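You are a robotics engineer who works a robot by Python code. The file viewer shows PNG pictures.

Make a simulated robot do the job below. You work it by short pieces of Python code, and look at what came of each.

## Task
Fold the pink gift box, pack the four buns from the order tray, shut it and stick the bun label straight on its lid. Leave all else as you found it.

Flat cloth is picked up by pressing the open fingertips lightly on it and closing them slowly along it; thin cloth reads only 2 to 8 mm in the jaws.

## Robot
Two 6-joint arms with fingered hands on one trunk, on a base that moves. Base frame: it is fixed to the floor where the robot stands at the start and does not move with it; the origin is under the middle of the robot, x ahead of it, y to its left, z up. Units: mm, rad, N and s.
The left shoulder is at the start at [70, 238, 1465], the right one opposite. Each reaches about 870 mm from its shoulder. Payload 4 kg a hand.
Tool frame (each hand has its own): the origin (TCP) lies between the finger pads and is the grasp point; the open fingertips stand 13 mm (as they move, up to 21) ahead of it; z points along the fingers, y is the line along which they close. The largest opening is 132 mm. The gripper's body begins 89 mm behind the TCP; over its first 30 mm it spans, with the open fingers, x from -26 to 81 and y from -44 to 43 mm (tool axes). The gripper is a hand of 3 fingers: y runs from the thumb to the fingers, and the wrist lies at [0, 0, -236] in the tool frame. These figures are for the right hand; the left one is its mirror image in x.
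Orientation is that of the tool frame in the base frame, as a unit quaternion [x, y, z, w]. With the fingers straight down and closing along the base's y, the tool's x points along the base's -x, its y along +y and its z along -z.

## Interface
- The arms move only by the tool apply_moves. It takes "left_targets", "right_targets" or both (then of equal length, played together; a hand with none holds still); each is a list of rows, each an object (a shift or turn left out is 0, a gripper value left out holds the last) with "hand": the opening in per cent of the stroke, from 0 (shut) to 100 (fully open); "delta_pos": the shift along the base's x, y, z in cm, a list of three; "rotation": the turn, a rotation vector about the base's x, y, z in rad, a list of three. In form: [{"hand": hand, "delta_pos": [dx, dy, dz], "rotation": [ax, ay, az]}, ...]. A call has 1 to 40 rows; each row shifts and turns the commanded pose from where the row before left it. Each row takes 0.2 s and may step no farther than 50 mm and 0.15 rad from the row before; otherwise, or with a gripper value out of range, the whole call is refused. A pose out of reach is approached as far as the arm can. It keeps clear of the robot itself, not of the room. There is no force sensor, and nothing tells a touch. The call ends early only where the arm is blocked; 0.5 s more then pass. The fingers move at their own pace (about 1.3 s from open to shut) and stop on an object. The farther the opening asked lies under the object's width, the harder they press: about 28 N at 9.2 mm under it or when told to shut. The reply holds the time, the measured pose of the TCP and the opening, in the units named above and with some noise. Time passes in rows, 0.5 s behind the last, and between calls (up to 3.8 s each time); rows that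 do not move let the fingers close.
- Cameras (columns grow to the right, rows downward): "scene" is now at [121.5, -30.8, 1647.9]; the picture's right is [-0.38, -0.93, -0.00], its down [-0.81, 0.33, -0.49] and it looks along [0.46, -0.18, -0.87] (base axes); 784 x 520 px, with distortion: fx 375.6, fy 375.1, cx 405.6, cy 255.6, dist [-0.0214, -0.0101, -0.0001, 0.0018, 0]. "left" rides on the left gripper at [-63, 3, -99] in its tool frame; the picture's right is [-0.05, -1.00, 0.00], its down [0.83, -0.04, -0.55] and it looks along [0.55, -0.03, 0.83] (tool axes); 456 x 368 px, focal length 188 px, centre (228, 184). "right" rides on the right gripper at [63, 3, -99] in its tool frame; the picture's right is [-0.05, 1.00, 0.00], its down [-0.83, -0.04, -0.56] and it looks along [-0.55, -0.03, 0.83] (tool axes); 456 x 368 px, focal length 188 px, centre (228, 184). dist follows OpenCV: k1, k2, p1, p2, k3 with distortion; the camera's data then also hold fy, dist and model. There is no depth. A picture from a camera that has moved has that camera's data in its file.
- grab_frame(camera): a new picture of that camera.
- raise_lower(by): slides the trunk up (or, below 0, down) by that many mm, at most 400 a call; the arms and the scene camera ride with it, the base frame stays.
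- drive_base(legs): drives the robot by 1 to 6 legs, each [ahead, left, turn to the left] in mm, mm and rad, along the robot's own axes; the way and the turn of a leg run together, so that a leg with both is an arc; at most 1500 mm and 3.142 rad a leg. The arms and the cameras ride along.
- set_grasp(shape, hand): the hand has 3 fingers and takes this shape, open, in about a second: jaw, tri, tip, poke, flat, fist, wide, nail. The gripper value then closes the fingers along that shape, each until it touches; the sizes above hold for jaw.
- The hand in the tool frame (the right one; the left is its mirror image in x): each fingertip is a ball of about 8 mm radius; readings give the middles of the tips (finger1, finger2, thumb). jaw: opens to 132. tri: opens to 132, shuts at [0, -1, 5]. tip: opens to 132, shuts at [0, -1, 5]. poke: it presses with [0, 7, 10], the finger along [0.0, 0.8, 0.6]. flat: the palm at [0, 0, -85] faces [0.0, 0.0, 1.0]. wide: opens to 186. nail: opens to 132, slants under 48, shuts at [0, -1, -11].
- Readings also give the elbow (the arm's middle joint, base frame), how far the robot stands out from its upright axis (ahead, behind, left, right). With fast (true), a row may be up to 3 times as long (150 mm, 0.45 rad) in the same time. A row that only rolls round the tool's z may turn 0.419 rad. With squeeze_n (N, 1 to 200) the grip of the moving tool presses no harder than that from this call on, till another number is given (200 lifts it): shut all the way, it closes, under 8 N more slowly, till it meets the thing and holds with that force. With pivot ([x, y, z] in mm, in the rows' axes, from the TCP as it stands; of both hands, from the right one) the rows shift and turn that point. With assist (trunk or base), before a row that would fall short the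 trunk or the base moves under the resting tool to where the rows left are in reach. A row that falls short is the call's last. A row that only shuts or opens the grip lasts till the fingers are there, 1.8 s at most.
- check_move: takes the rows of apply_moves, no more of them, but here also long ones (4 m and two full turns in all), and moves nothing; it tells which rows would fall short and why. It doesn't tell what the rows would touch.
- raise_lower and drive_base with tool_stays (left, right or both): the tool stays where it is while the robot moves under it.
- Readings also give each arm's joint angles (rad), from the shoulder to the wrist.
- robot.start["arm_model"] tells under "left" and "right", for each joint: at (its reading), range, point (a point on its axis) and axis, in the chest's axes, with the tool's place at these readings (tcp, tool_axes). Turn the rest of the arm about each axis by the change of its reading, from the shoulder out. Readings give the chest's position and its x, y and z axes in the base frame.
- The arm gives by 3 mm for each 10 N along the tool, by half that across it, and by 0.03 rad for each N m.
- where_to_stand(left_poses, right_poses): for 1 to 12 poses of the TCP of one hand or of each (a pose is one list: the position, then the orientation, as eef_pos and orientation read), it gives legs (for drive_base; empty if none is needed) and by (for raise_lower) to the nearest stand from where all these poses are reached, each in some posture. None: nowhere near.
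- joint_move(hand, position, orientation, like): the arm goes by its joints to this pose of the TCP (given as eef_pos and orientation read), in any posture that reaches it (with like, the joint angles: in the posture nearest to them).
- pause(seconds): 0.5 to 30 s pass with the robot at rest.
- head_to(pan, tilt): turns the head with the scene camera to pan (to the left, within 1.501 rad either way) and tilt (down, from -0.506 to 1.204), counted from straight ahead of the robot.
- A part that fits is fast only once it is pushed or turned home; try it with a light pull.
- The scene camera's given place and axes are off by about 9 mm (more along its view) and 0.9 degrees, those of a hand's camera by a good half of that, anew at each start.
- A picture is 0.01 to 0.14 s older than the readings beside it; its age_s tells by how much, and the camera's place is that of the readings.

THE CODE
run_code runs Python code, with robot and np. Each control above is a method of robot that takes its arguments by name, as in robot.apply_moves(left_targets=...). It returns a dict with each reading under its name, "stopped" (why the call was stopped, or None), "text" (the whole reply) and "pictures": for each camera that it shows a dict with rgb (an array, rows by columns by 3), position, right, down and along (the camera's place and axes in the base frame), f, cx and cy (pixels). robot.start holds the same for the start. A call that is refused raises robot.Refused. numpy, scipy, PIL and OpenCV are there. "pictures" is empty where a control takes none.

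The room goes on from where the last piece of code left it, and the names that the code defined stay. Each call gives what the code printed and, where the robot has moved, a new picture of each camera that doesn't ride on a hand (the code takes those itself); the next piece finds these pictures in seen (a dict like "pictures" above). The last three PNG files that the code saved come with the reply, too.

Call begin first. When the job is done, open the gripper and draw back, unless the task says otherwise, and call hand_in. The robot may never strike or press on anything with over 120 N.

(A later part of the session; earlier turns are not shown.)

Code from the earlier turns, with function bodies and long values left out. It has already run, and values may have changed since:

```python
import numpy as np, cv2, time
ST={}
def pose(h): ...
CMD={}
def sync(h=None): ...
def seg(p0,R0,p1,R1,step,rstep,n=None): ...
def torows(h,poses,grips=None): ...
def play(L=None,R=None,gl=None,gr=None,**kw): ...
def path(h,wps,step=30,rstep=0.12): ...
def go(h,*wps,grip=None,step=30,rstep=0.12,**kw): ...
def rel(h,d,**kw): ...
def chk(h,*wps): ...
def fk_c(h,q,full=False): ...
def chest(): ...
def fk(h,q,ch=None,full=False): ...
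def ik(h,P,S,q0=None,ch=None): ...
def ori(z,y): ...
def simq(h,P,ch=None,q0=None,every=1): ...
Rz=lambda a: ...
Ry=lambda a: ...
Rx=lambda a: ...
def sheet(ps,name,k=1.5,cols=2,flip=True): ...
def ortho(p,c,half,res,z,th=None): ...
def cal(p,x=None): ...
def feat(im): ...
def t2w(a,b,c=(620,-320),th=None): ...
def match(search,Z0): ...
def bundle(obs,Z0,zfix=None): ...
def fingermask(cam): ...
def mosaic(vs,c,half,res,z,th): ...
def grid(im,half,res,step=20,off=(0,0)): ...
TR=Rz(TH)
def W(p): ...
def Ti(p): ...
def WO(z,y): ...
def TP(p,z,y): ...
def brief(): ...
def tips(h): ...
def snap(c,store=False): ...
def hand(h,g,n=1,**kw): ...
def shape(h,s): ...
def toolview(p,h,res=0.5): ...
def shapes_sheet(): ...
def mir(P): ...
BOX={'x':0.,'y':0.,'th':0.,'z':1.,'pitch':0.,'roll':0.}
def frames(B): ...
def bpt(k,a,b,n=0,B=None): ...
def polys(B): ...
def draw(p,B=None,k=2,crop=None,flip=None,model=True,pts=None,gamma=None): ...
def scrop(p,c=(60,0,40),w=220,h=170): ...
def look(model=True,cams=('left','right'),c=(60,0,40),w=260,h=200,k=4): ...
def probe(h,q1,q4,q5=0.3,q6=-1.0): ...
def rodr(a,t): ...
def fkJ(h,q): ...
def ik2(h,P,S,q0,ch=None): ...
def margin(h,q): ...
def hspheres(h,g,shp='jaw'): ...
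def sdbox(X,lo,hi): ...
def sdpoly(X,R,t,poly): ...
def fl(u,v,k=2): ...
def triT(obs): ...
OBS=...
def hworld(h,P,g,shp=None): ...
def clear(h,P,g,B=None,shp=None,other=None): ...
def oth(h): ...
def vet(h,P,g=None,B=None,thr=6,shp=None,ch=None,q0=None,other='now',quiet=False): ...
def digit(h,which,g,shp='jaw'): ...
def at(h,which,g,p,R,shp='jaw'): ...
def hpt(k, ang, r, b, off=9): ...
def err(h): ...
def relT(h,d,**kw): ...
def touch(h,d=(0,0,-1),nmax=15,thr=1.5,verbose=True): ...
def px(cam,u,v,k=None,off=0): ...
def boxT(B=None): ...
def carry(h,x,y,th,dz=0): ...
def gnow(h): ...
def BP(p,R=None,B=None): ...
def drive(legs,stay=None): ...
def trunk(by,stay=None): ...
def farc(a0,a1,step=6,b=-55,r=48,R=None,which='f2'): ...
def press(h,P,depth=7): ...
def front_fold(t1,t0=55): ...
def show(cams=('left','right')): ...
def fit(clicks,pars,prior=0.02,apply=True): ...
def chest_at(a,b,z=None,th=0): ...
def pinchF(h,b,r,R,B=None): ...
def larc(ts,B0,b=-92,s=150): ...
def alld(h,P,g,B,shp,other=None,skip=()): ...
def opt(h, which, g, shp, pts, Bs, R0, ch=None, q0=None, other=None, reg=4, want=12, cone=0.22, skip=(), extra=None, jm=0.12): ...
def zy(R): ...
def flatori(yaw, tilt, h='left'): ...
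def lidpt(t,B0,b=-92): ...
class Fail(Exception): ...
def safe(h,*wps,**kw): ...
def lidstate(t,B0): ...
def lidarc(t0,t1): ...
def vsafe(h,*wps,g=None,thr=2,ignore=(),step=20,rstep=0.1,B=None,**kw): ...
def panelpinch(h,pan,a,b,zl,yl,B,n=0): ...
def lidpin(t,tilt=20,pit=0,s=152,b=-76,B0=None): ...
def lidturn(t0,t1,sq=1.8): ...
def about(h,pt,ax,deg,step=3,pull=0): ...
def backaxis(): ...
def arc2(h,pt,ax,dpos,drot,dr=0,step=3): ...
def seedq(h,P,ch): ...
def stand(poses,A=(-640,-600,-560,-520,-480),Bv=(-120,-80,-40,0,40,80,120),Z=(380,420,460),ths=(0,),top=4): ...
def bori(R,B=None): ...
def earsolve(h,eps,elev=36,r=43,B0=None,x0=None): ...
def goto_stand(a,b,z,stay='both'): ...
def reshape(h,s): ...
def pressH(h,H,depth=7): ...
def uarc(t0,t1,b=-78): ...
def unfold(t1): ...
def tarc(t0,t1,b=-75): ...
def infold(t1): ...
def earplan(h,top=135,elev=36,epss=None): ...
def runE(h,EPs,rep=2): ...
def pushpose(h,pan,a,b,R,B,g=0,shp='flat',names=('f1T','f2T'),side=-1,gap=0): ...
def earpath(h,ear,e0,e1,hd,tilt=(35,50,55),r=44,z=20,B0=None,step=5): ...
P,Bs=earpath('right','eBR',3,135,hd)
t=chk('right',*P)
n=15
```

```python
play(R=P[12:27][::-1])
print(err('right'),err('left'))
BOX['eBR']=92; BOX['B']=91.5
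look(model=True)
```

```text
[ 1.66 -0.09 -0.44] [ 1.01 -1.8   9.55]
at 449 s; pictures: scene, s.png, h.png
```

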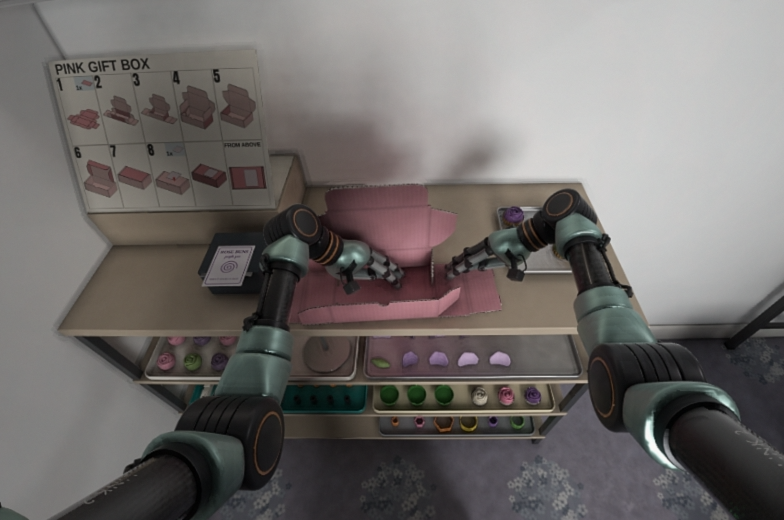

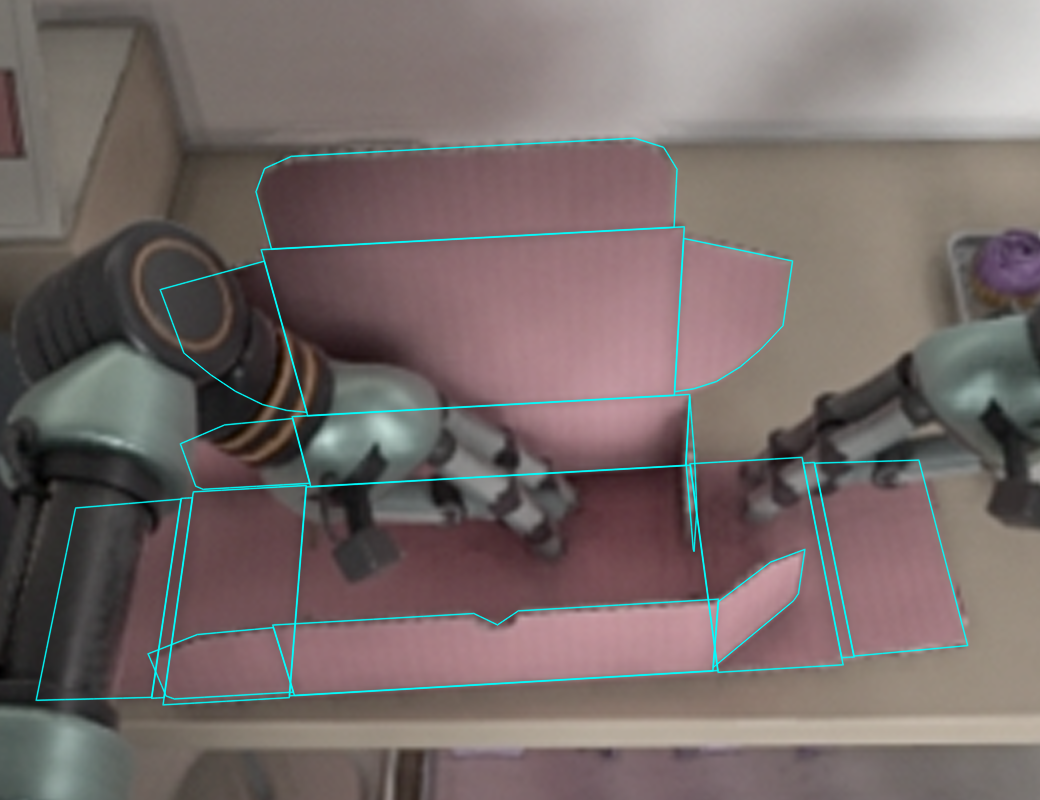

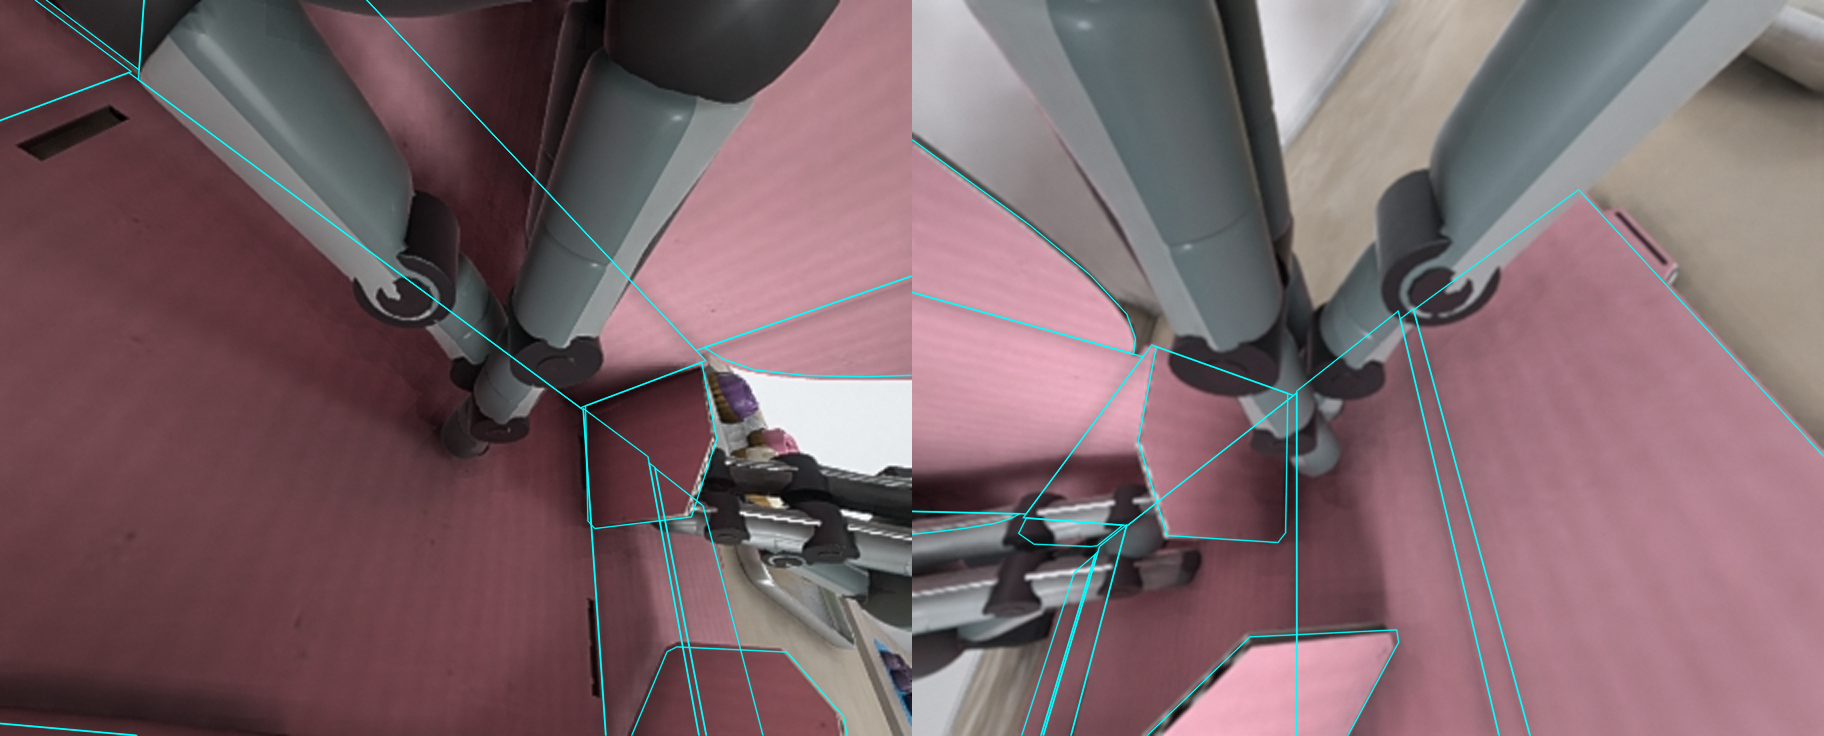

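```python
import inspect
P,Bs=earpath('right','eFR',25,134,[50,80,92],tilt=(55,55,55))
vet('right',P,0,B=Bs)
up=lambda p,d:(p[0]+TR.apply(np.array(d,float)),p[1])
wps=[up(CMD['right'],[0,-25,70]),up(P[0],[-10,-25,75]),up(P[0],[-10,-5,5]),P[0]]
vet('right',path('right',wps,20,0.1),0)
print(Ti(P[0][0]),Ti(P[-1][0]))
```

```text
right n 23 ikerr 0.2 margin [1.18 0.28 0.59 1.79 0.38 1.34] dq 0.04 qend [ 0.59  0.03  0.94  0.98 -1.63 -1.67] {'eFR': (-0.0, 'f1T', 22), 'eBR': (-0.1, 'f2D', 19)}
right n 15 ikerr 0.0 margin [1.15 0.35 0.56 1.73 0.28 1.45] dq 0.19 qend [ 0.03  0.19  1.7   1.04 -1.25 -1.12] {}
[ -83.96 -162.01   10.94] [-33.64 -98.15   9.84]
at 449 s; pictures: none, as the robot has not moved
```

```python
for r in (44,38,34):
  for hd in ([50,80,92],[50,80,105],[50,70,80],[50,85,115]):
    P,Bs=earpath('right','eFR',25,134,hd,tilt=(55,55,55),r=r)
    print(r,hd,end=' ');vet('right',P,0,B=Bs)
```

```text
44 [50, 80, 92] right n 23 ikerr 0.2 margin [1.18 0.28 0.59 1.79 0.38 1.34] dq 0.04 qend [ 0.59  0.03  0.94  0.98 -1.63 -1.67] {'eFR': (-0.0, 'f1T', 22), 'eBR': (-0.1, 'f2D', 19)}
44 [50, 80, 105] right n 23 ikerr 0.1 margin [1.18 0.28 0.07 1.79 0.33 1.03] dq 0.15 qend [ 0.88  0.01  0.42  0.91 -1.66 -1.97] {'eFR': (-0.0, 'f1T', 22), 'eBR': (-2.3, 'f2M', 22)}
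44 [50, 70, 80] right n 23 ikerr 0.2 margin [1.16 0.22 0.78 1.84 0.49 1.54] dq 0.03 qend [ 0.41  0.04  1.22  0.99 -1.51 -1.46] {'eFR': (-0.0, 'f1T', 21), 'eBR': (-0.2, 'f2T', 19)}
44 [50, 85, 115] right n 23 ikerr 83.5 margin [ 1.2   0.3  -0.1   1.77  0.33  0.82] dq 0.24 qend [ 1.09 -0.01  0.25  0.82 -1.61 -2.19] {'eFR': (-0.0, 'f1T', 21), 'eBR': (-4.4, 'f2M', 22)}
38 [50, 80, 92] right n 23 ikerr 0.2 margin [1.18 0.28 0.62 1.79 0.37 1.34] dq 0.04 qend [ 0.57  0.04  0.97  0.99 -1.64 -1.66] {'eFR': (-0.0, 'f1T', 22), 'eBR': (5.2, 'f2D', 19)}
38 [50, 80, 105] right n 23 ikerr 0.1 margin [1.18 0.28 0.15 1.79 0.31 1.06] dq 0.13 qend [ 0.84  0.02  0.5   0.91 -1.69 -1.95] {'eFR': (-0.0, 'f1T', 22), 'eBR': (2.7, 'f2M', 22)}
38 [50, 70, 80] right n 23 ikerr 0.2 margin [1.15 0.22 0.77 1.84 0.49 1.55] dq 0.03 qend [ 0.39  0.05  1.24  1.   -1.52 -1.45] {'eFR': (-0.0, 'f1T', 21), 'eBR': (5.0, 'f2T', 19)}
38 [50, 85, 115] right n 23 ikerr 76.7 margin [ 1.19  0.29 -0.1   1.78  0.31  0.82] dq 0.22 qend [ 1.08 -0.01  0.25  0.82 -1.63 -2.19] {'eFR': (-0.0, 'f1T', 21), 'eBR': (0.5, 'f2M', 22)}
34 [50, 80, 92] right n 23 ikerr 0.2 margin [1.17 0.28 0.64 1.8  0.36 1.35] dq 0.04 qend [ 0.56  0.05  0.99  1.   -1.65 -1.65] {'eFR': (-0.0, 'f1T', 21)}
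34 [50, 80, 105] right n 23 ikerr 0.0 margin [1.17 0.28 0.19 1.8  0.3  1.07] dq 0.12 qend [ 0.81  0.02  0.54  0.92 -1.71 -1.93] {'eFR': (-0.0, 'f1T', 21)}
34 [50, 70, 80] right n 23 ikerr 0.1 margin [1.14 0.23 0.76 1.84 0.49 1.55] dq 0.03 qend [ 0.38  0.06  1.25  1.01 -1.52 -1.45] {'eFR': (-0.0, 'f1T', 21)}
34 [50, 85, 115] right n 23 ikerr 71.8 margin [ 1.18  0.29 -0.1   1.78  0.3   0.81] dq 0.28 qend [ 1.07 -0.    0.25  0.82 -1.64 -2.19] {'eFR': (-0.0, 'f1T', 21), 'eBR': (3.6, 'f2M', 22)}
at 449 s; pictures: none, as the robot has not moved
```

```python
P,Bs=earpath('right','eFR',25,132,[50,78,88],tilt=(55,55,55),r=38)
wps=[up(CMD['right'],[0,-25,70]),up(P[0],[-10,-25,75]),up(P[0],[-10,-5,5]),P[0]]
vsafe('right',*wps)
print(chk('right',*P)[:80])
play(R=P[:15])
print(err('right'),err('left'),[round(b['eFR']) for b in Bs])
BOX['eFR']=Bs[14]['eFR']
look()
```

```text
right n 15 ikerr 0.0 margin [1.14 0.33 0.56 1.76 0.28 1.45] dq 0.2 qend [ 0.02  0.17  1.72  1.01 -1.25 -1.11] {}
every row is in reach
right fingertips at the last pose, as now bent (base frame
[-0.07 -0.23 -0.33] [ 0.97 -1.4   9.65] [39, 39, 39, 40, 44, 49, 54, 59, 64, 69, 74, 78, 83, 88, 93, 98, 103, 108, 113, 117, 122, 127, 132]
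at 456 s; pictures: scene, s.png, h.png
```

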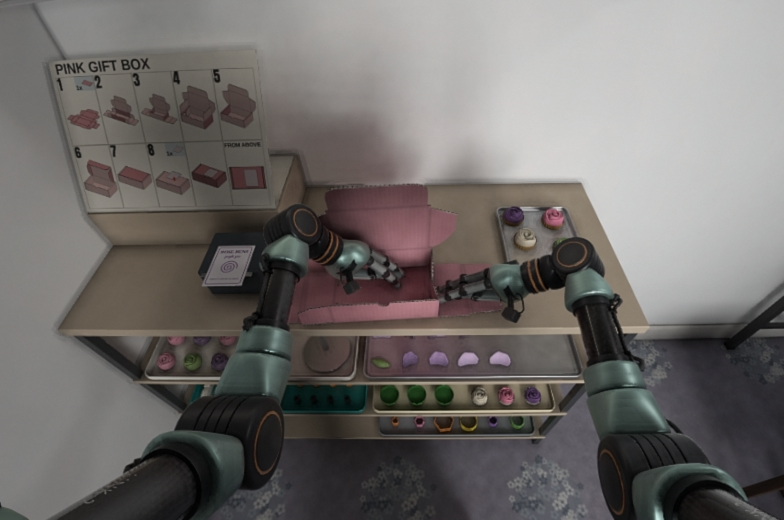

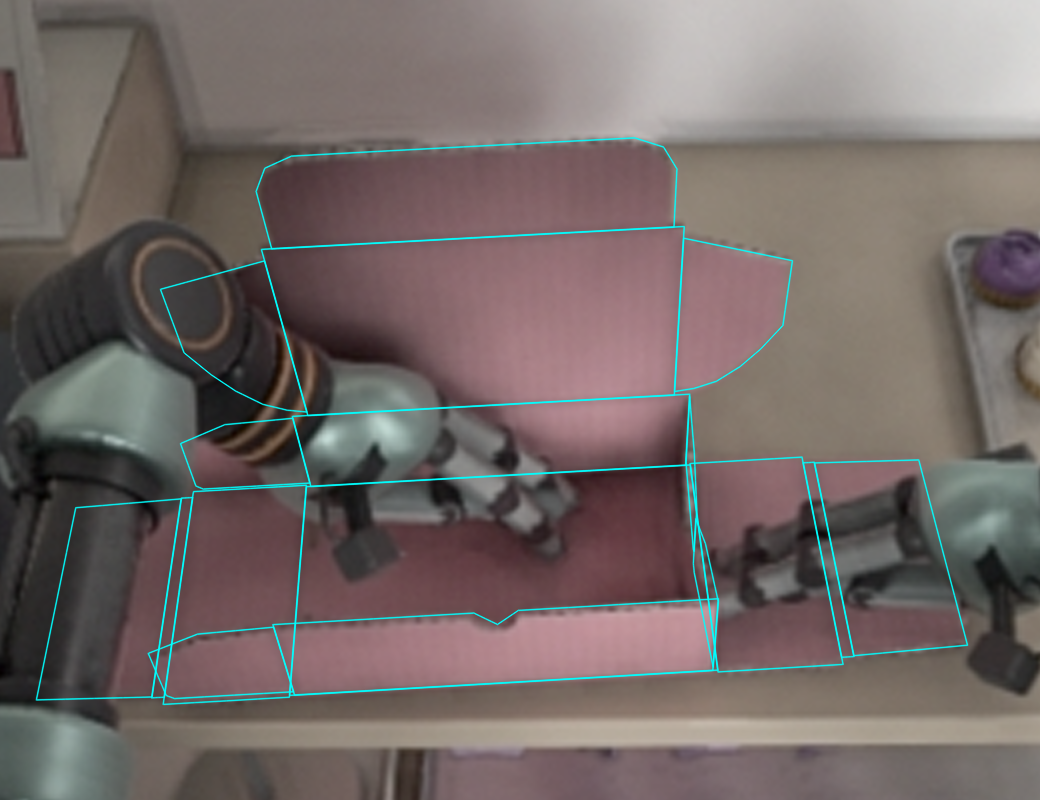

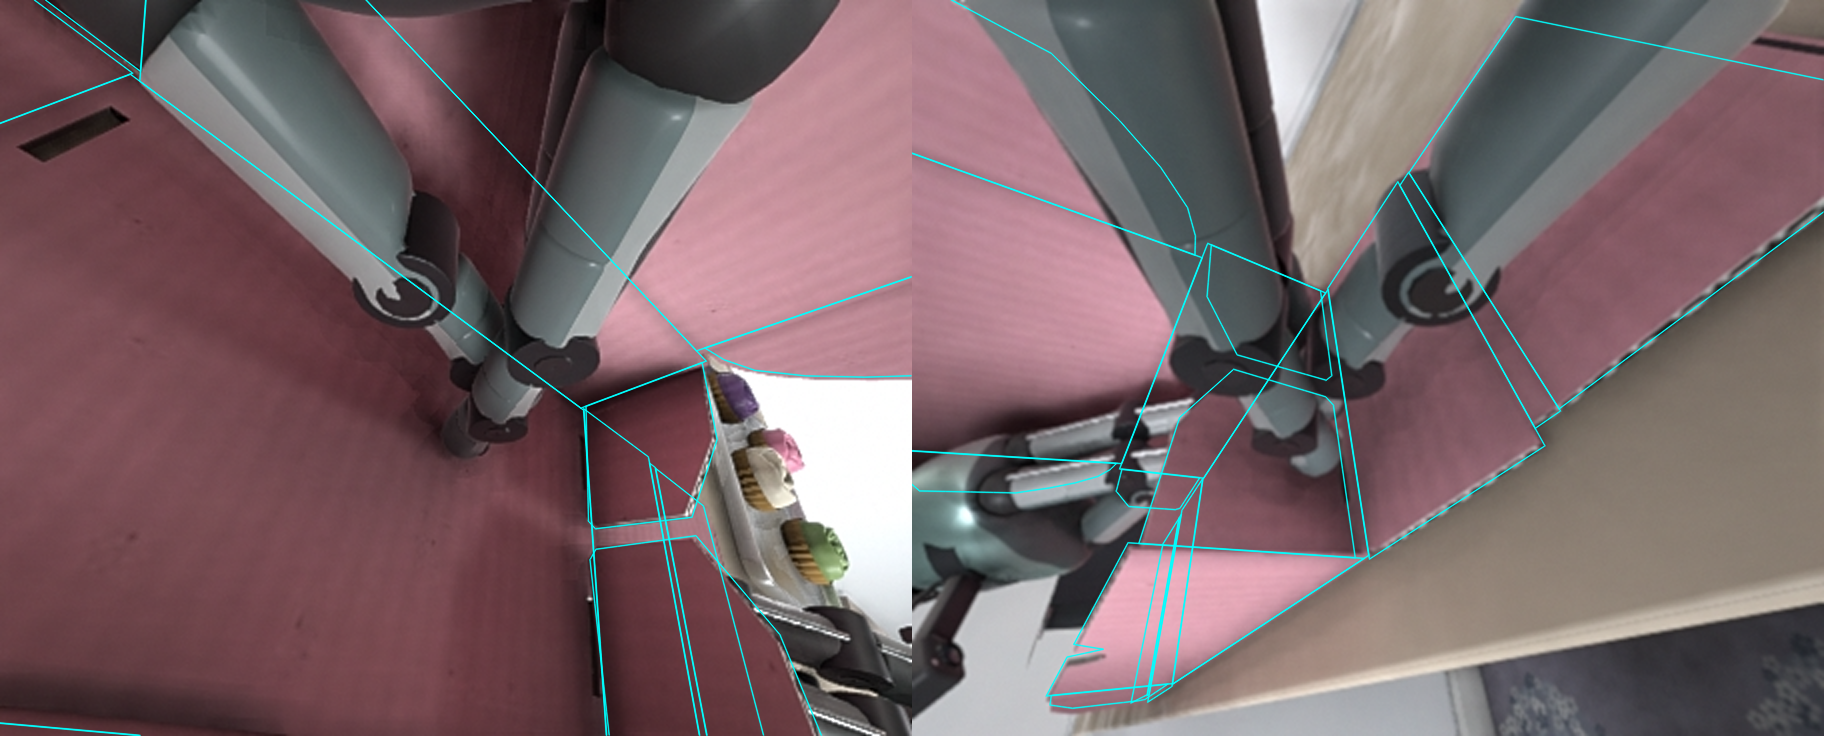

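```python
play(R=P[15:])
print(err('right'),err('left'))
BOX['eFR']=132
look(cams=('left',))
import shutil; shutil.copy('s.png','s0.png')
play(R=P[8:22][::-1])
BOX['eFR']=90
look()
```

```text
[ 0.64  0.32 -1.44] [ 0.97 -1.4   9.65]
at 461 s; pictures: scene, s0.png, s.png, h.png
```

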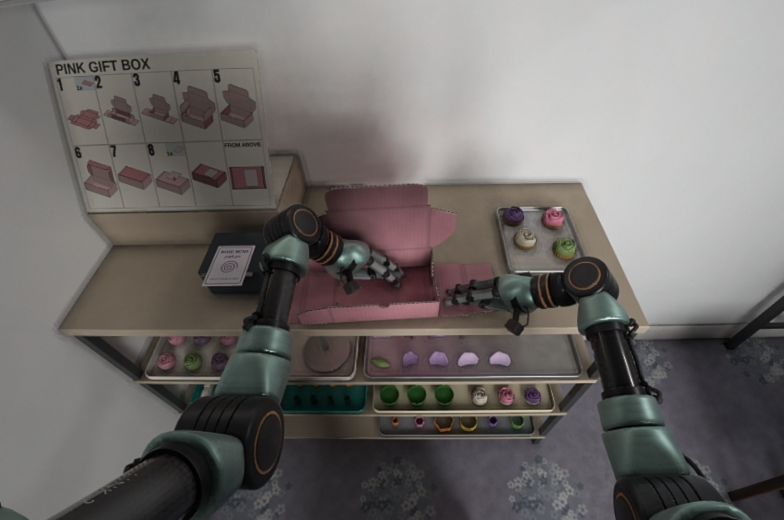

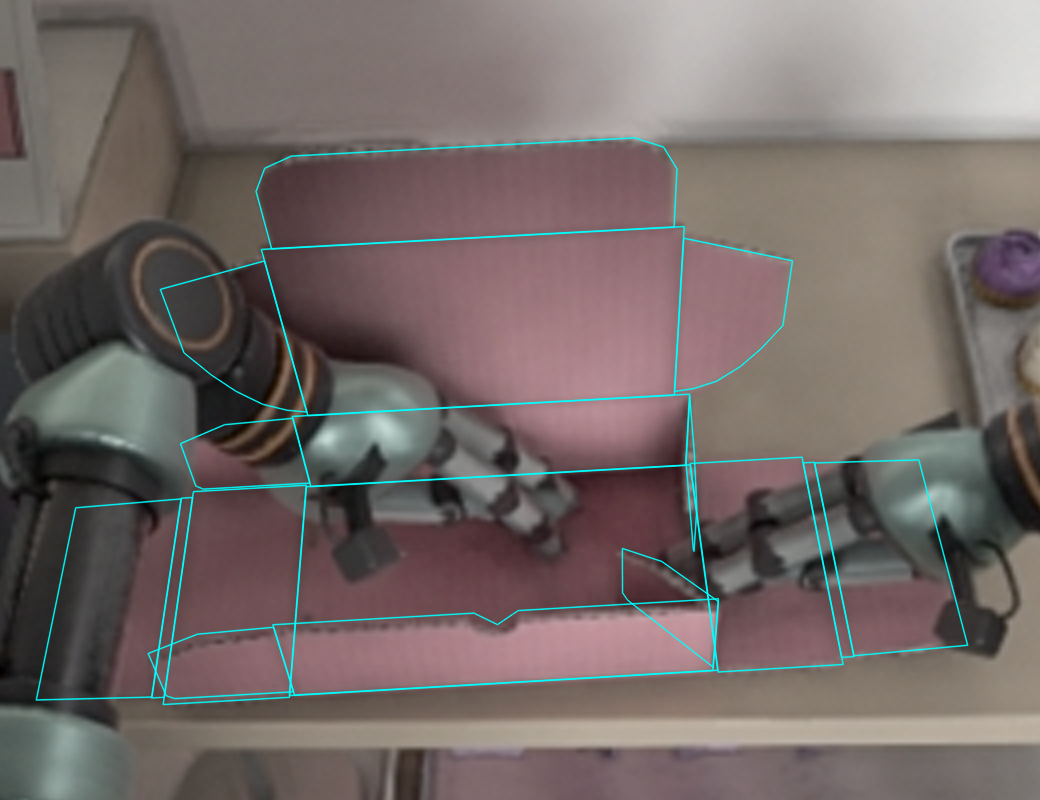

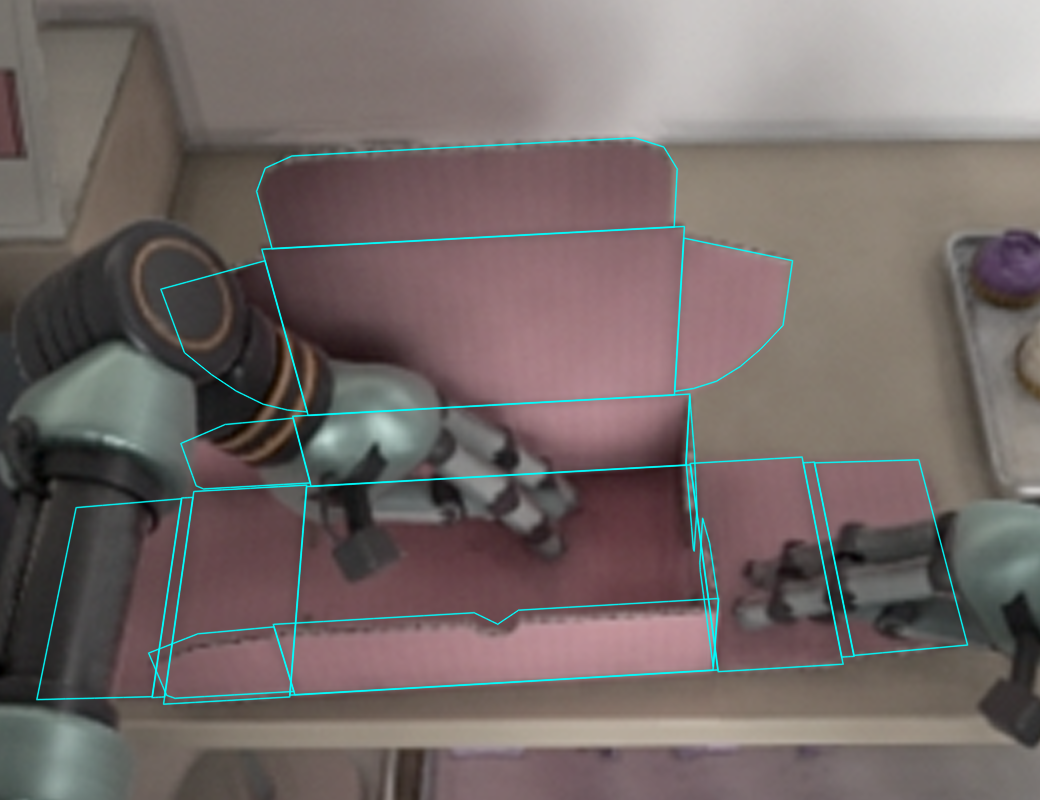

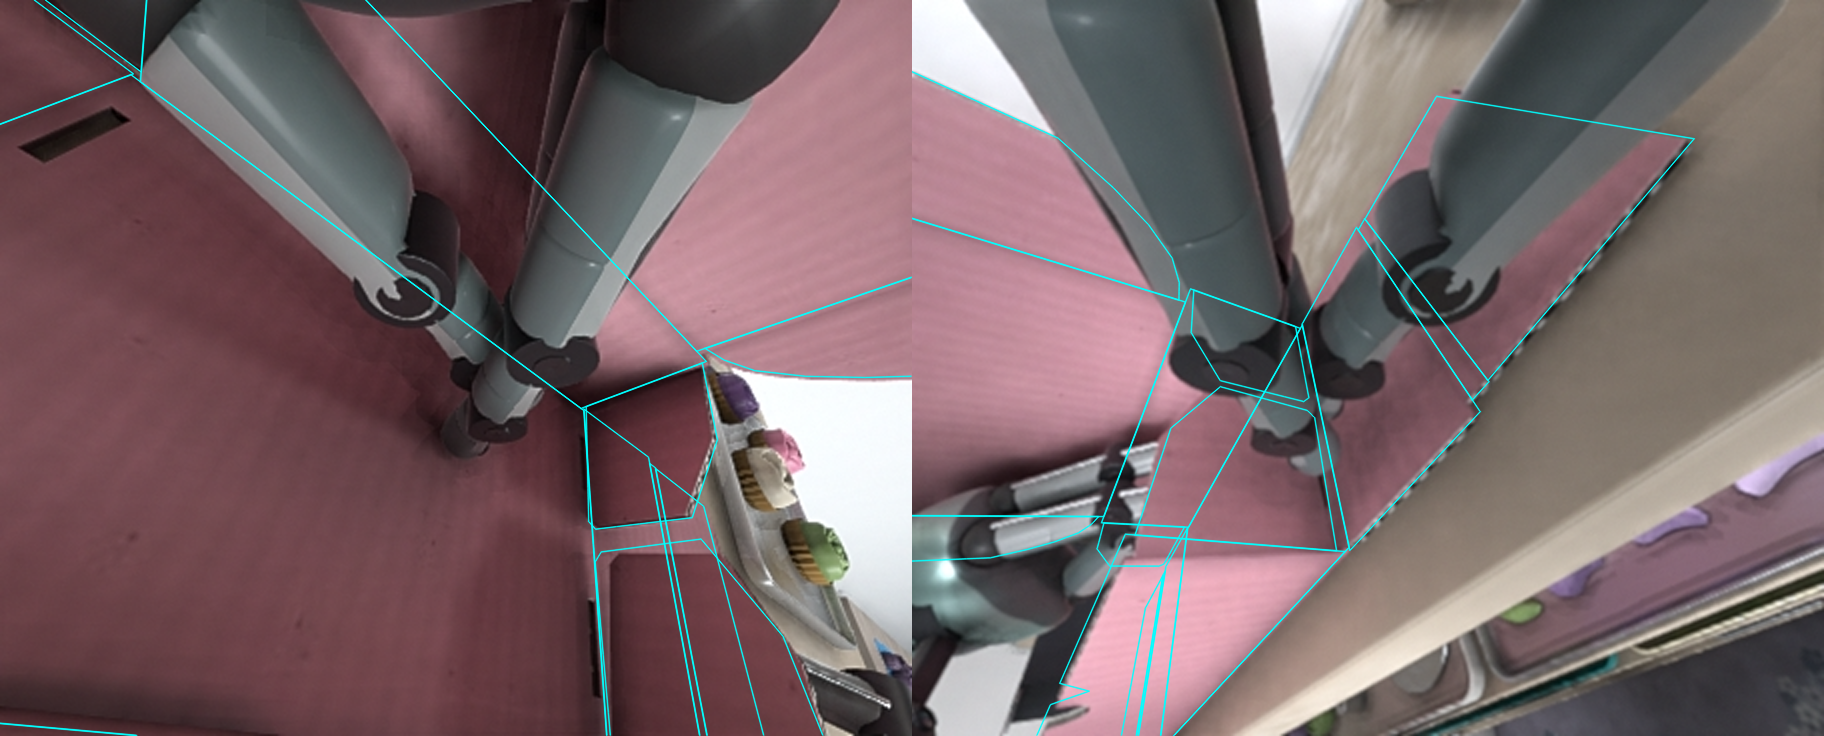

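```python
fit([('right','F',-123,-100.3,1120,559),('left','eFR',-106,-160.3,716,554),('left','eFR',-70,-160.3,615,553),('scene','F',-113,0,497,631),('scene','F',-123,-100.3,718,606),('right','F',-113,0,1086,709)],['F','eFR'])
# left ears: options
for ear,hds,tl in (('eBL',[[-82,-86,-86],[-70,-80,-86],[-60,-75,-86]],[(35,50,55),(35,45,45),(30,40,45)]),('eFL',[[-50,-78,-88],[-30,-70,-85],[-10,-60,-80]],[(55,55,55),(45,45,45),(55,50,45)])):
  for hd in hds:
    for t in tl:
      P,Bs=earpath('left',ear,-8 if ear=='eFL' else -3,134,hd,tilt=t,r=44 if ear=='eBL' else 38)
      ch=chest_at(-597,40,438)
      print(ear,hd,t,end=' ');vet('left',P,0,B=Bs,ch=ch,other=None,q0=seedq('left',P[0],ch))
```

```text
{'F': 85.6, 'eFR': 89.7} res [0.5 4.6 0.4 0.5 0.8 0.8]
eBL [-82, -86, -86] (35, 50, 55) left n 29 ikerr 0.1 margin [1.65 0.31 0.54 1.85 0.43 1.49] dq 0.03 qend [ 0.5   0.07  1.07  1.01 -1.49 -1.51] {'disp': (-27.2, 'palm', 17), 'label': (-20.6, 'palm', 13), 'eBL': (-1.6, 'f1M', 1)}
eBL [-82, -86, -86] (35, 45, 45) left n 29 ikerr 0.1 margin [1.65 0.26 0.54 2.01 0.41 1.59] dq 0.03 qend [ 0.51  0.02  1.18  0.79 -1.57 -1.4 ] {'disp': (-21.3, 'thP', 11), 'label': (-12.9, 'palm', 12), 'eBL': (-1.6, 'f1M', 1)}
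eBL [-82, -86, -86] (30, 40, 45) left n 29 ikerr 0.1 margin [1.66 0.26 0.56 2.07 0.37 1.6 ] dq 0.03 qend [ 0.51  0.02  1.18  0.79 -1.57 -1.4 ] {'disp': (-13.5, 'thP', 12), 'eBL': (-1.3, 'f1M', 1), 'label': (-2.6, 'thP', 6)}
eBL [-70, -80, -86] (35, 50, 55) left n 29 ikerr 0.1 margin [1.57 0.3  0.72 1.85 0.5  1.49] dq 0.03 qend [ 0.5   0.07  1.07  1.01 -1.49 -1.51] {'disp': (-20.6, 'thP', 7), 'label': (-18.9, 'palm', 13), 'eBL': (-4.4, 'f1M', 1)}
eBL [-70, -80, -86] (35, 45, 45) left n 29 ikerr 0.1 margin [1.58 0.26 0.78 2.03 0.44 1.6 ] dq 0.02 qend [ 0.51  0.02  1.18  0.79 -1.57 -1.4 ] {'disp': (-18.4, 'thP', 8), 'label': (-11.7, 'palm', 12), 'eBL': (-4.4, 'f1M', 1)}
eBL [-70, -80, -86] (30, 40, 45) left n 29 ikerr 0.1 margin [1.6  0.25 0.78 2.07 0.41 1.6 ] dq 0.02 qend [ 0.51  0.02  1.18  0.79 -1.57 -1.4 ] {'disp': (-11.6, 'thP', 11), 'eBL': (-3.7, 'f1M', 1), 'label': (-0.1, 'palm', 12)}
eBL [-60, -75, -86] (35, 50, 55) left n 29 ikerr 0.2 margin [1.5  0.28 0.73 1.85 0.52 1.5 ] dq 0.04 qend [ 0.5   0.07  1.08  1.01 -1.49 -1.5 ] {'disp': (-15.4, 'thP', 5), 'eBL': (-6.5, 'f1M', 1), 'label': (-16.1, 'palm', 12)}
eBL [-60, -75, -86] (35, 45, 45) left n 29 ikerr 0.1 margin [1.52 0.25 0.83 2.05 0.44 1.61] dq 0.03 qend [ 0.51  0.02  1.18  0.79 -1.57 -1.4 ] {'disp': (-14.9, 'thP', 5), 'eBL': (-6.5, 'f1M', 1), 'label': (-9.3, 'palm', 12)}
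eBL [-60, -75, -86] (30, 40, 45) left n 29 ikerr 0.1 margin [1.54 0.23 0.83 2.07 0.44 1.61] dq 0.03 qend [ 0.51  0.02  1.18  0.79 -1.57 -1.4 ] {'disp': (-8.5, 'thP', 8), 'eBL': (-5.4, 'f1M', 1), 'label': (2.0, 'palm', 12)}
eFL [-50, -78, -88] (55, 55, 55) left n 30 ikerr 0.2 margin [0.88 0.28 0.51 1.8  0.45 1.55] dq 0.03 qend [ 0.36  0.08  1.3   1.03 -1.56 -1.45] {'eFL': (-0.0, 'f1T', 29), 'label': (5.9, 'wrist', 27)}
eFL [-50, -78, -88] (45, 45, 45) left n 30 ikerr 0.2 margin [0.95 0.21 0.45 2.03 0.36 1.64] dq 0.03 qend [ 0.37  0.03  1.4   0.81 -1.65 -1.36] {'eFL': (-0.0, 'f1T', 29)}
eFL [-50, -78, -88] (55, 50, 45) left n 30 ikerr 0.2 margin [0.88 0.23 0.51 1.89 0.36 1.64] dq 0.03 qend [ 0.37  0.03  1.4   0.81 -1.65 -1.36] {'eFL': (-0.0, 'f1T', 29)}
eFL [-30, -70, -85] (55, 55, 55) left n 30 ikerr 0.2 margin [ 0.74 -0.04  0.41  1.83  0.48  1.6 ] dq 0.05 qend [ 0.32  0.08  1.36  1.03 -1.52 -1.4 ] {'eFL': (-0.0, 'f1T', 28)}
eFL [-30, -70, -85] (45, 45, 45) left n 30 ikerr 0.1 margin [ 0.82 -0.12  0.37  2.06  0.39  1.69] dq 0.05 qend [ 0.34  0.03  1.45  0.8  -1.62 -1.31] {'eFL': (-0.0, 'f1T', 28)}
eFL [-30, -70, -85] (55, 50, 45) left n 30 ikerr 0.2 margin [ 0.74 -0.04  0.41  1.97  0.39  1.69] dq 0.05 qend [ 0.34  0.03  1.45  0.8  -1.62 -1.31] {'eFL': (0.0, 'f2T', 2)}
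eFL [-10, -60, -80] (55, 55, 55) left n 30 ikerr 0.1 margin [ 0.63 -0.45  0.43  1.85  0.55  1.67] dq 0.07 qend [ 0.25  0.08  1.45  1.01 -1.46 -1.33] {'eFL': (-0.0, 'f1T', 23)}
eFL [-10, -60, -80] (45, 45, 45) left n 30 ikerr 0.2 margin [ 0.71 -0.53  0.38  2.09  0.43  1.77] dq 0.07 qend [ 0.28  0.02  1.53  0.78 -1.58 -1.23] {'eFL': (-0.0, 'f1T', 29)}
eFL [-10, -60, -80] (55, 50, 45) left n 30 ikerr 0.1 margin [ 0.63 -0.45  0.43  2.06  0.43  1.77] dq 0.06 qend [ 0.28  0.02  1.52  0.78 -1.57 -1.23] {'eFL': (-0.0, 'f1T', 25)}
at 461 s; pictures: none, as the robot has not moved
```

```python
BOX['eFR']=88
vsafe('right',up(CMD['right'],[0,-20,60]),up(CMD['right'],[-30,-70,130]))
relT('left',[0,0,14],step=4)
print(err('left'))
vsafe('left',up(CMD['left'],[-15,10,40]),up(CMD['left'],[-110,50,120]),thr=1)
brief()
Rp=TR*Rx(np.radians(-40))*ori([0,0,-1],[1,0,0])*Rx(np.radians(-10))
Pp=pinchF('left',35,42,Rp)
R2=TR.inv()*Pp[1];print(Ti(Pp[0]),R2.apply([0,0,1]),R2.apply([0,1,0]))
vet('left',[Pp],25,shp='jaw')
look()
```

```text
right n 9 ikerr 0.0 margin [1.38 0.31 0.71 1.51 0.48 1.73] dq 0.06 qend [ 0.23  0.46  1.8   1.35 -1.51 -0.98] {}
[-0.48  1.27  0.65]
left n 10 ikerr 0.0 margin [1.47 0.11 0.56 2.16 0.01 1.76] dq 0.09 qend [ 0.32 -0.02  1.95  0.7  -2.   -0.97] {}
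l [-110.9   56.4  136.8] z [ 0.13 -0.6  -0.79] y [ 0.17 -0.77  0.61] w 0.1 err [1.2 0.1 0.2] 0.003 j [ 0.31 -0.    1.96  0.72 -2.   -0.96]
r [ -84.1 -212.8  138.9] z [ 0.24  0.79 -0.57] y [0.16 0.55 0.82] w 0.0 err [ 0.9 -0.7 -1.4] 0.006 j [ 0.22  0.47  1.82  1.35 -1.51 -0.98]
[-91.01  45.64  46.55] [ 0.21 -0.62 -0.75] [0.98 0.17 0.13]
left n 1 ikerr 0.0 margin [1.34 0.14 0.73 2.22 0.33 2.72] dq 0 qend [ 0.19 -0.03  1.78  0.64 -1.68  0.29] {}
at 468 s; pictures: scene, s.png, h.png
```

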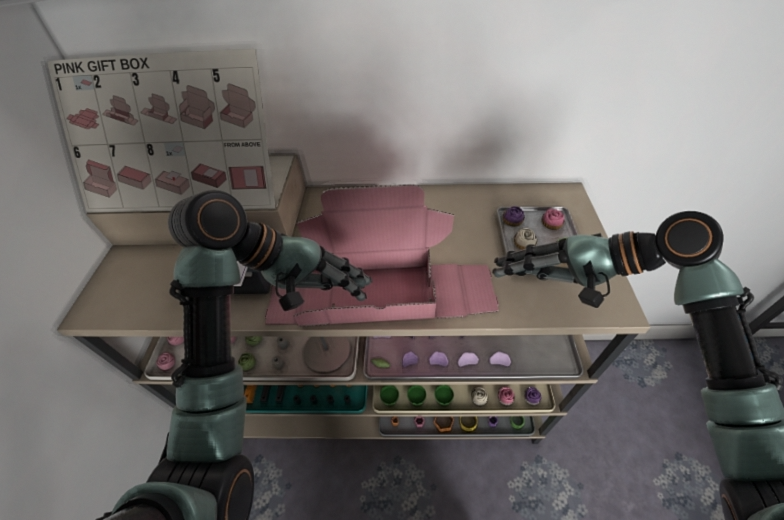

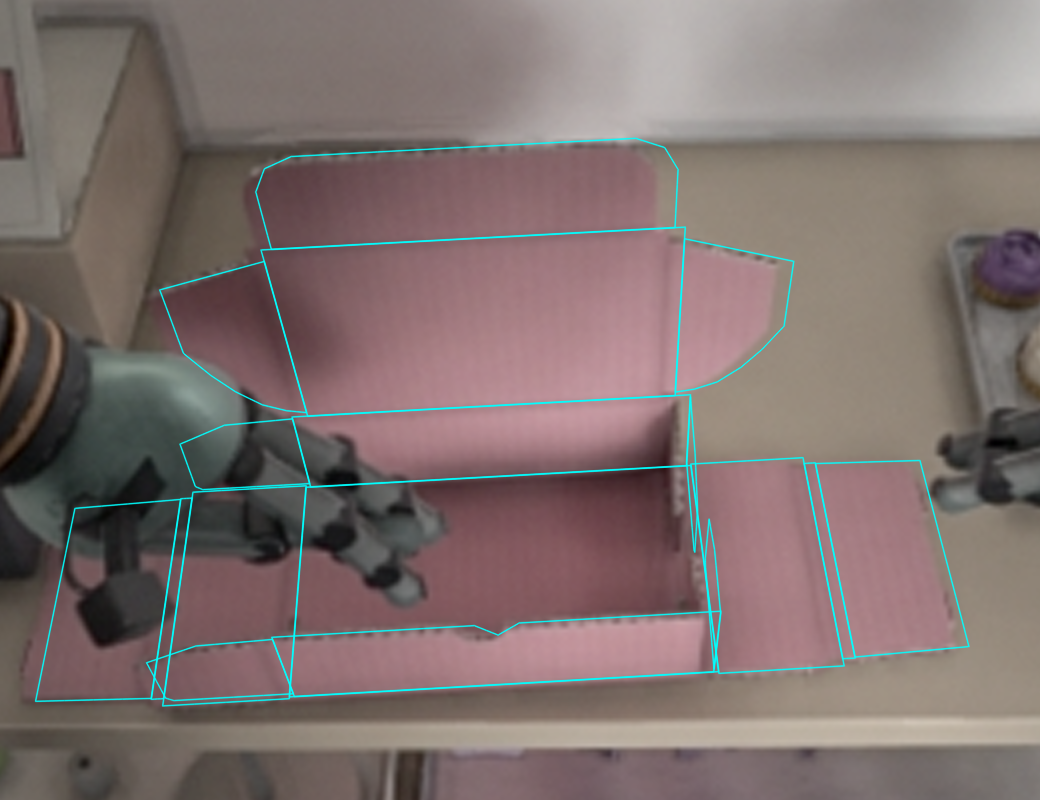

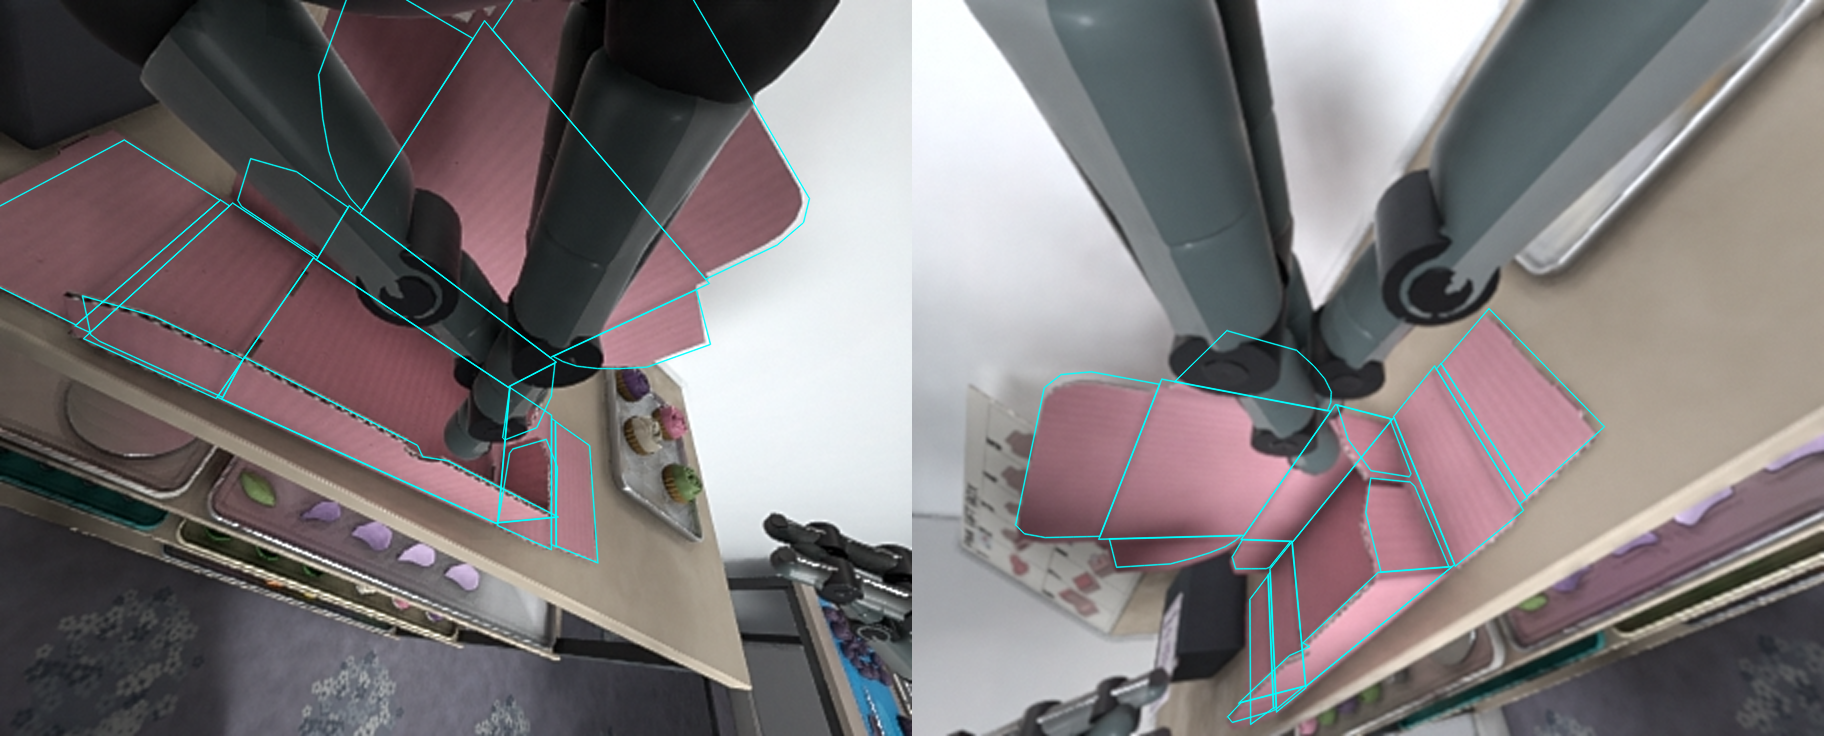

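```python
fit([('scene','iR',-58.5,-224.8,950,649),('scene','iR',58.5,-224.8,903,462),('scene','F',-113,0,484,636),('scene','F',-123,-100.3,705,613),('scene','iL',-58.5,224.8,22,700),('scene','wR',224,-142,777,263),('right','iR',58.5,-224.8,1482,317),('right','iR',-58.5,-224.8,1597,436),('left','iL',58.5,224.8,111,131)],['x','y','th'])
Pp=pinchF('left',35,42,Rp)
vsafe('left',(W([-130,70,170]),Pp[1]))
reshape('left','jaw')
hand('left',28,squeeze_n=200)
vsafe('left',up(Pp,[-3,25,35]),Pp)
look()
```

```text
{'x': -21.8, 'y': 18.7, 'th': 3.3} res [1.1 1.  0.5 0.1 0.6 0.3 0.6 1.6 0. ]
left n 15 ikerr 0.1 margin [1.43 0.18 0.4  2.03 0.01 2.14] dq 0.11 qend [ 0.27  0.08  2.11  0.83 -1.96  0.6 ] {}
left n 8 ikerr 0.0 margin [1.34 0.17 0.45 2.05 0.09 2.45] dq 0.06 qend [ 0.19 -0.01  1.78  0.67 -1.68  0.29] {}
at 477 s; pictures: scene, s.png, h.png
```

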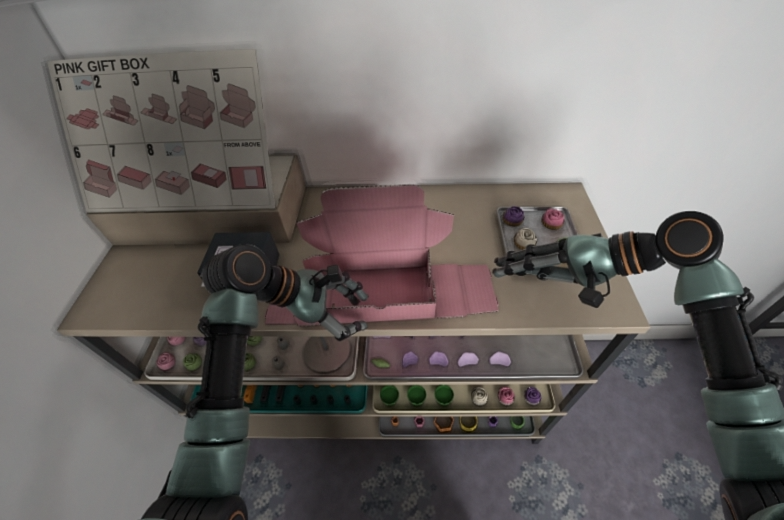

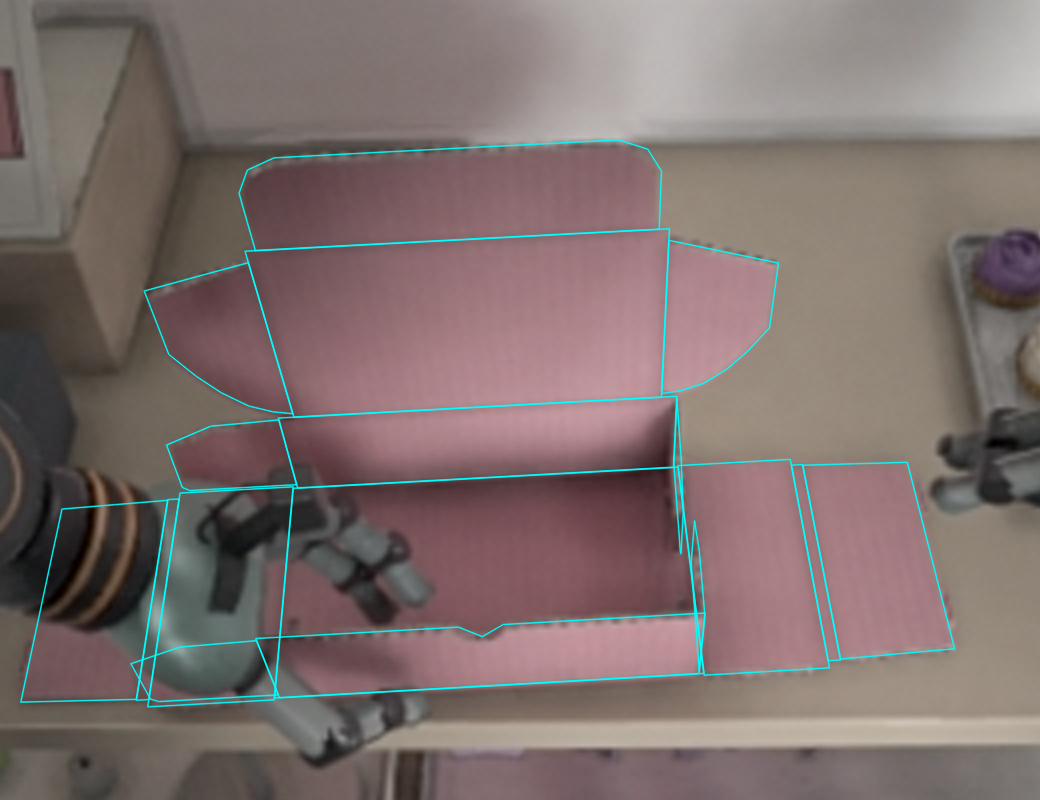

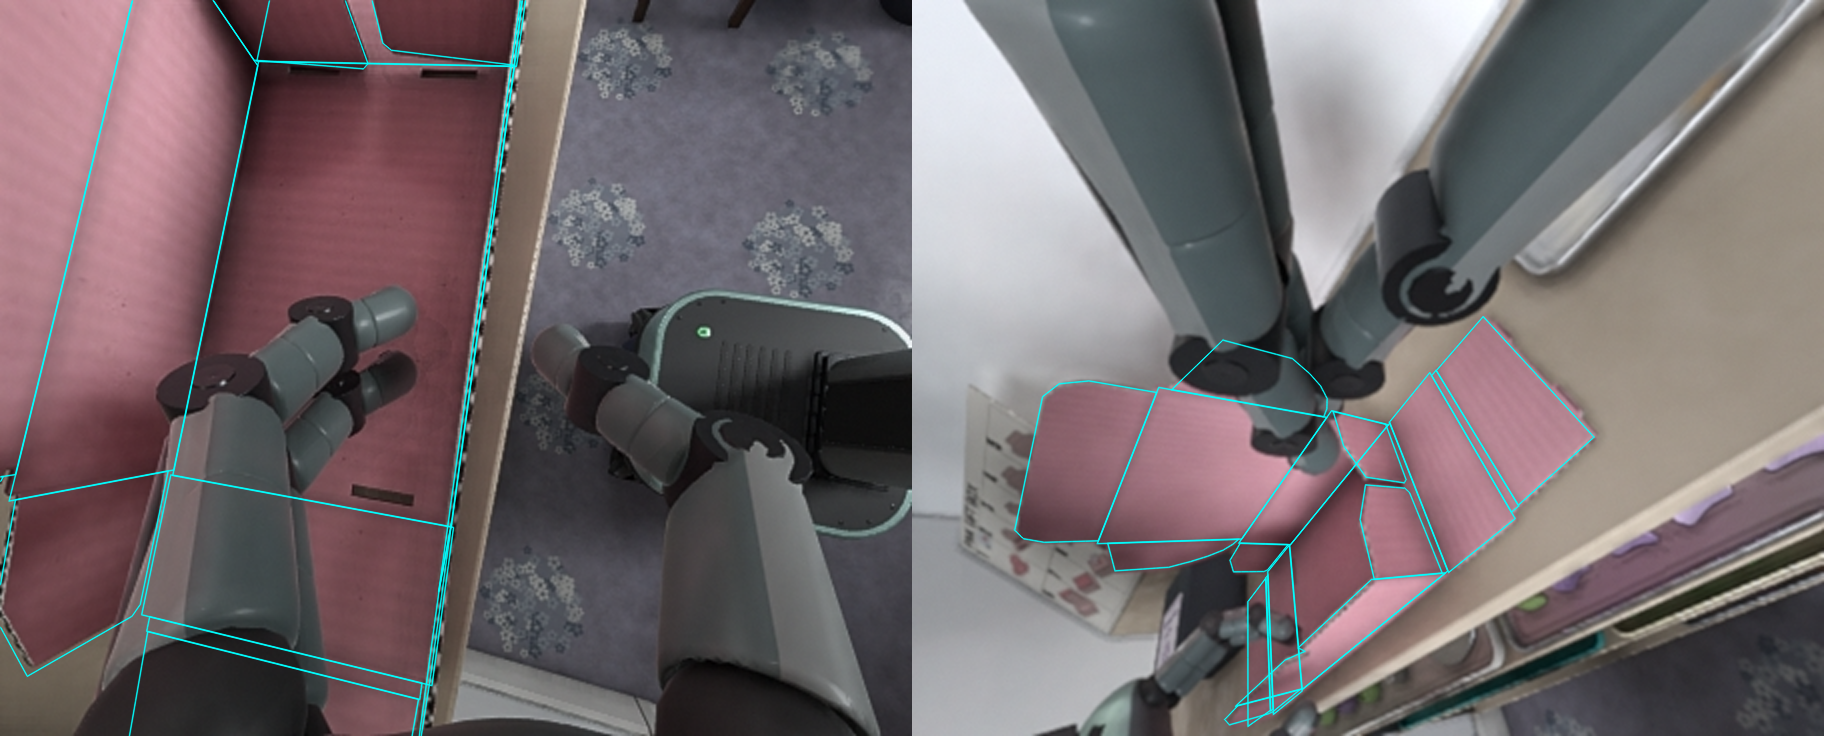

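```python
hand('left',0,n=2,squeeze_n=20)
print(ST['left_grip_width'],err('left'))
w1=carry('left',-60,0,0,0.5); w2=carry('left',-68,-35,0,0.5)
Pw=path('left',[w1,w2],8,0.02)
vet('left',Pw,0,thr=-50)
print(chk('left',w1,w2)[:100])
play(L=Pw)
BOX.update(x=-68,y=-35,th=0)
look(c=(0,-30,40))
```

```text
0.5 [-0.98  2.11 -1.75]
left n 10 ikerr 0.1 margin [ 1.23 -0.02  0.61  2.2   0.25  2.72] dq 0.03 qend [ 0.08 -0.2   1.9   0.5  -1.76  0.2 ] {}
every row is in reach
left fingertips at the last pose, as now bent (base frame): [[390.0, -313.0, 9
at 482 s; pictures: scene, s.png, h.png
```

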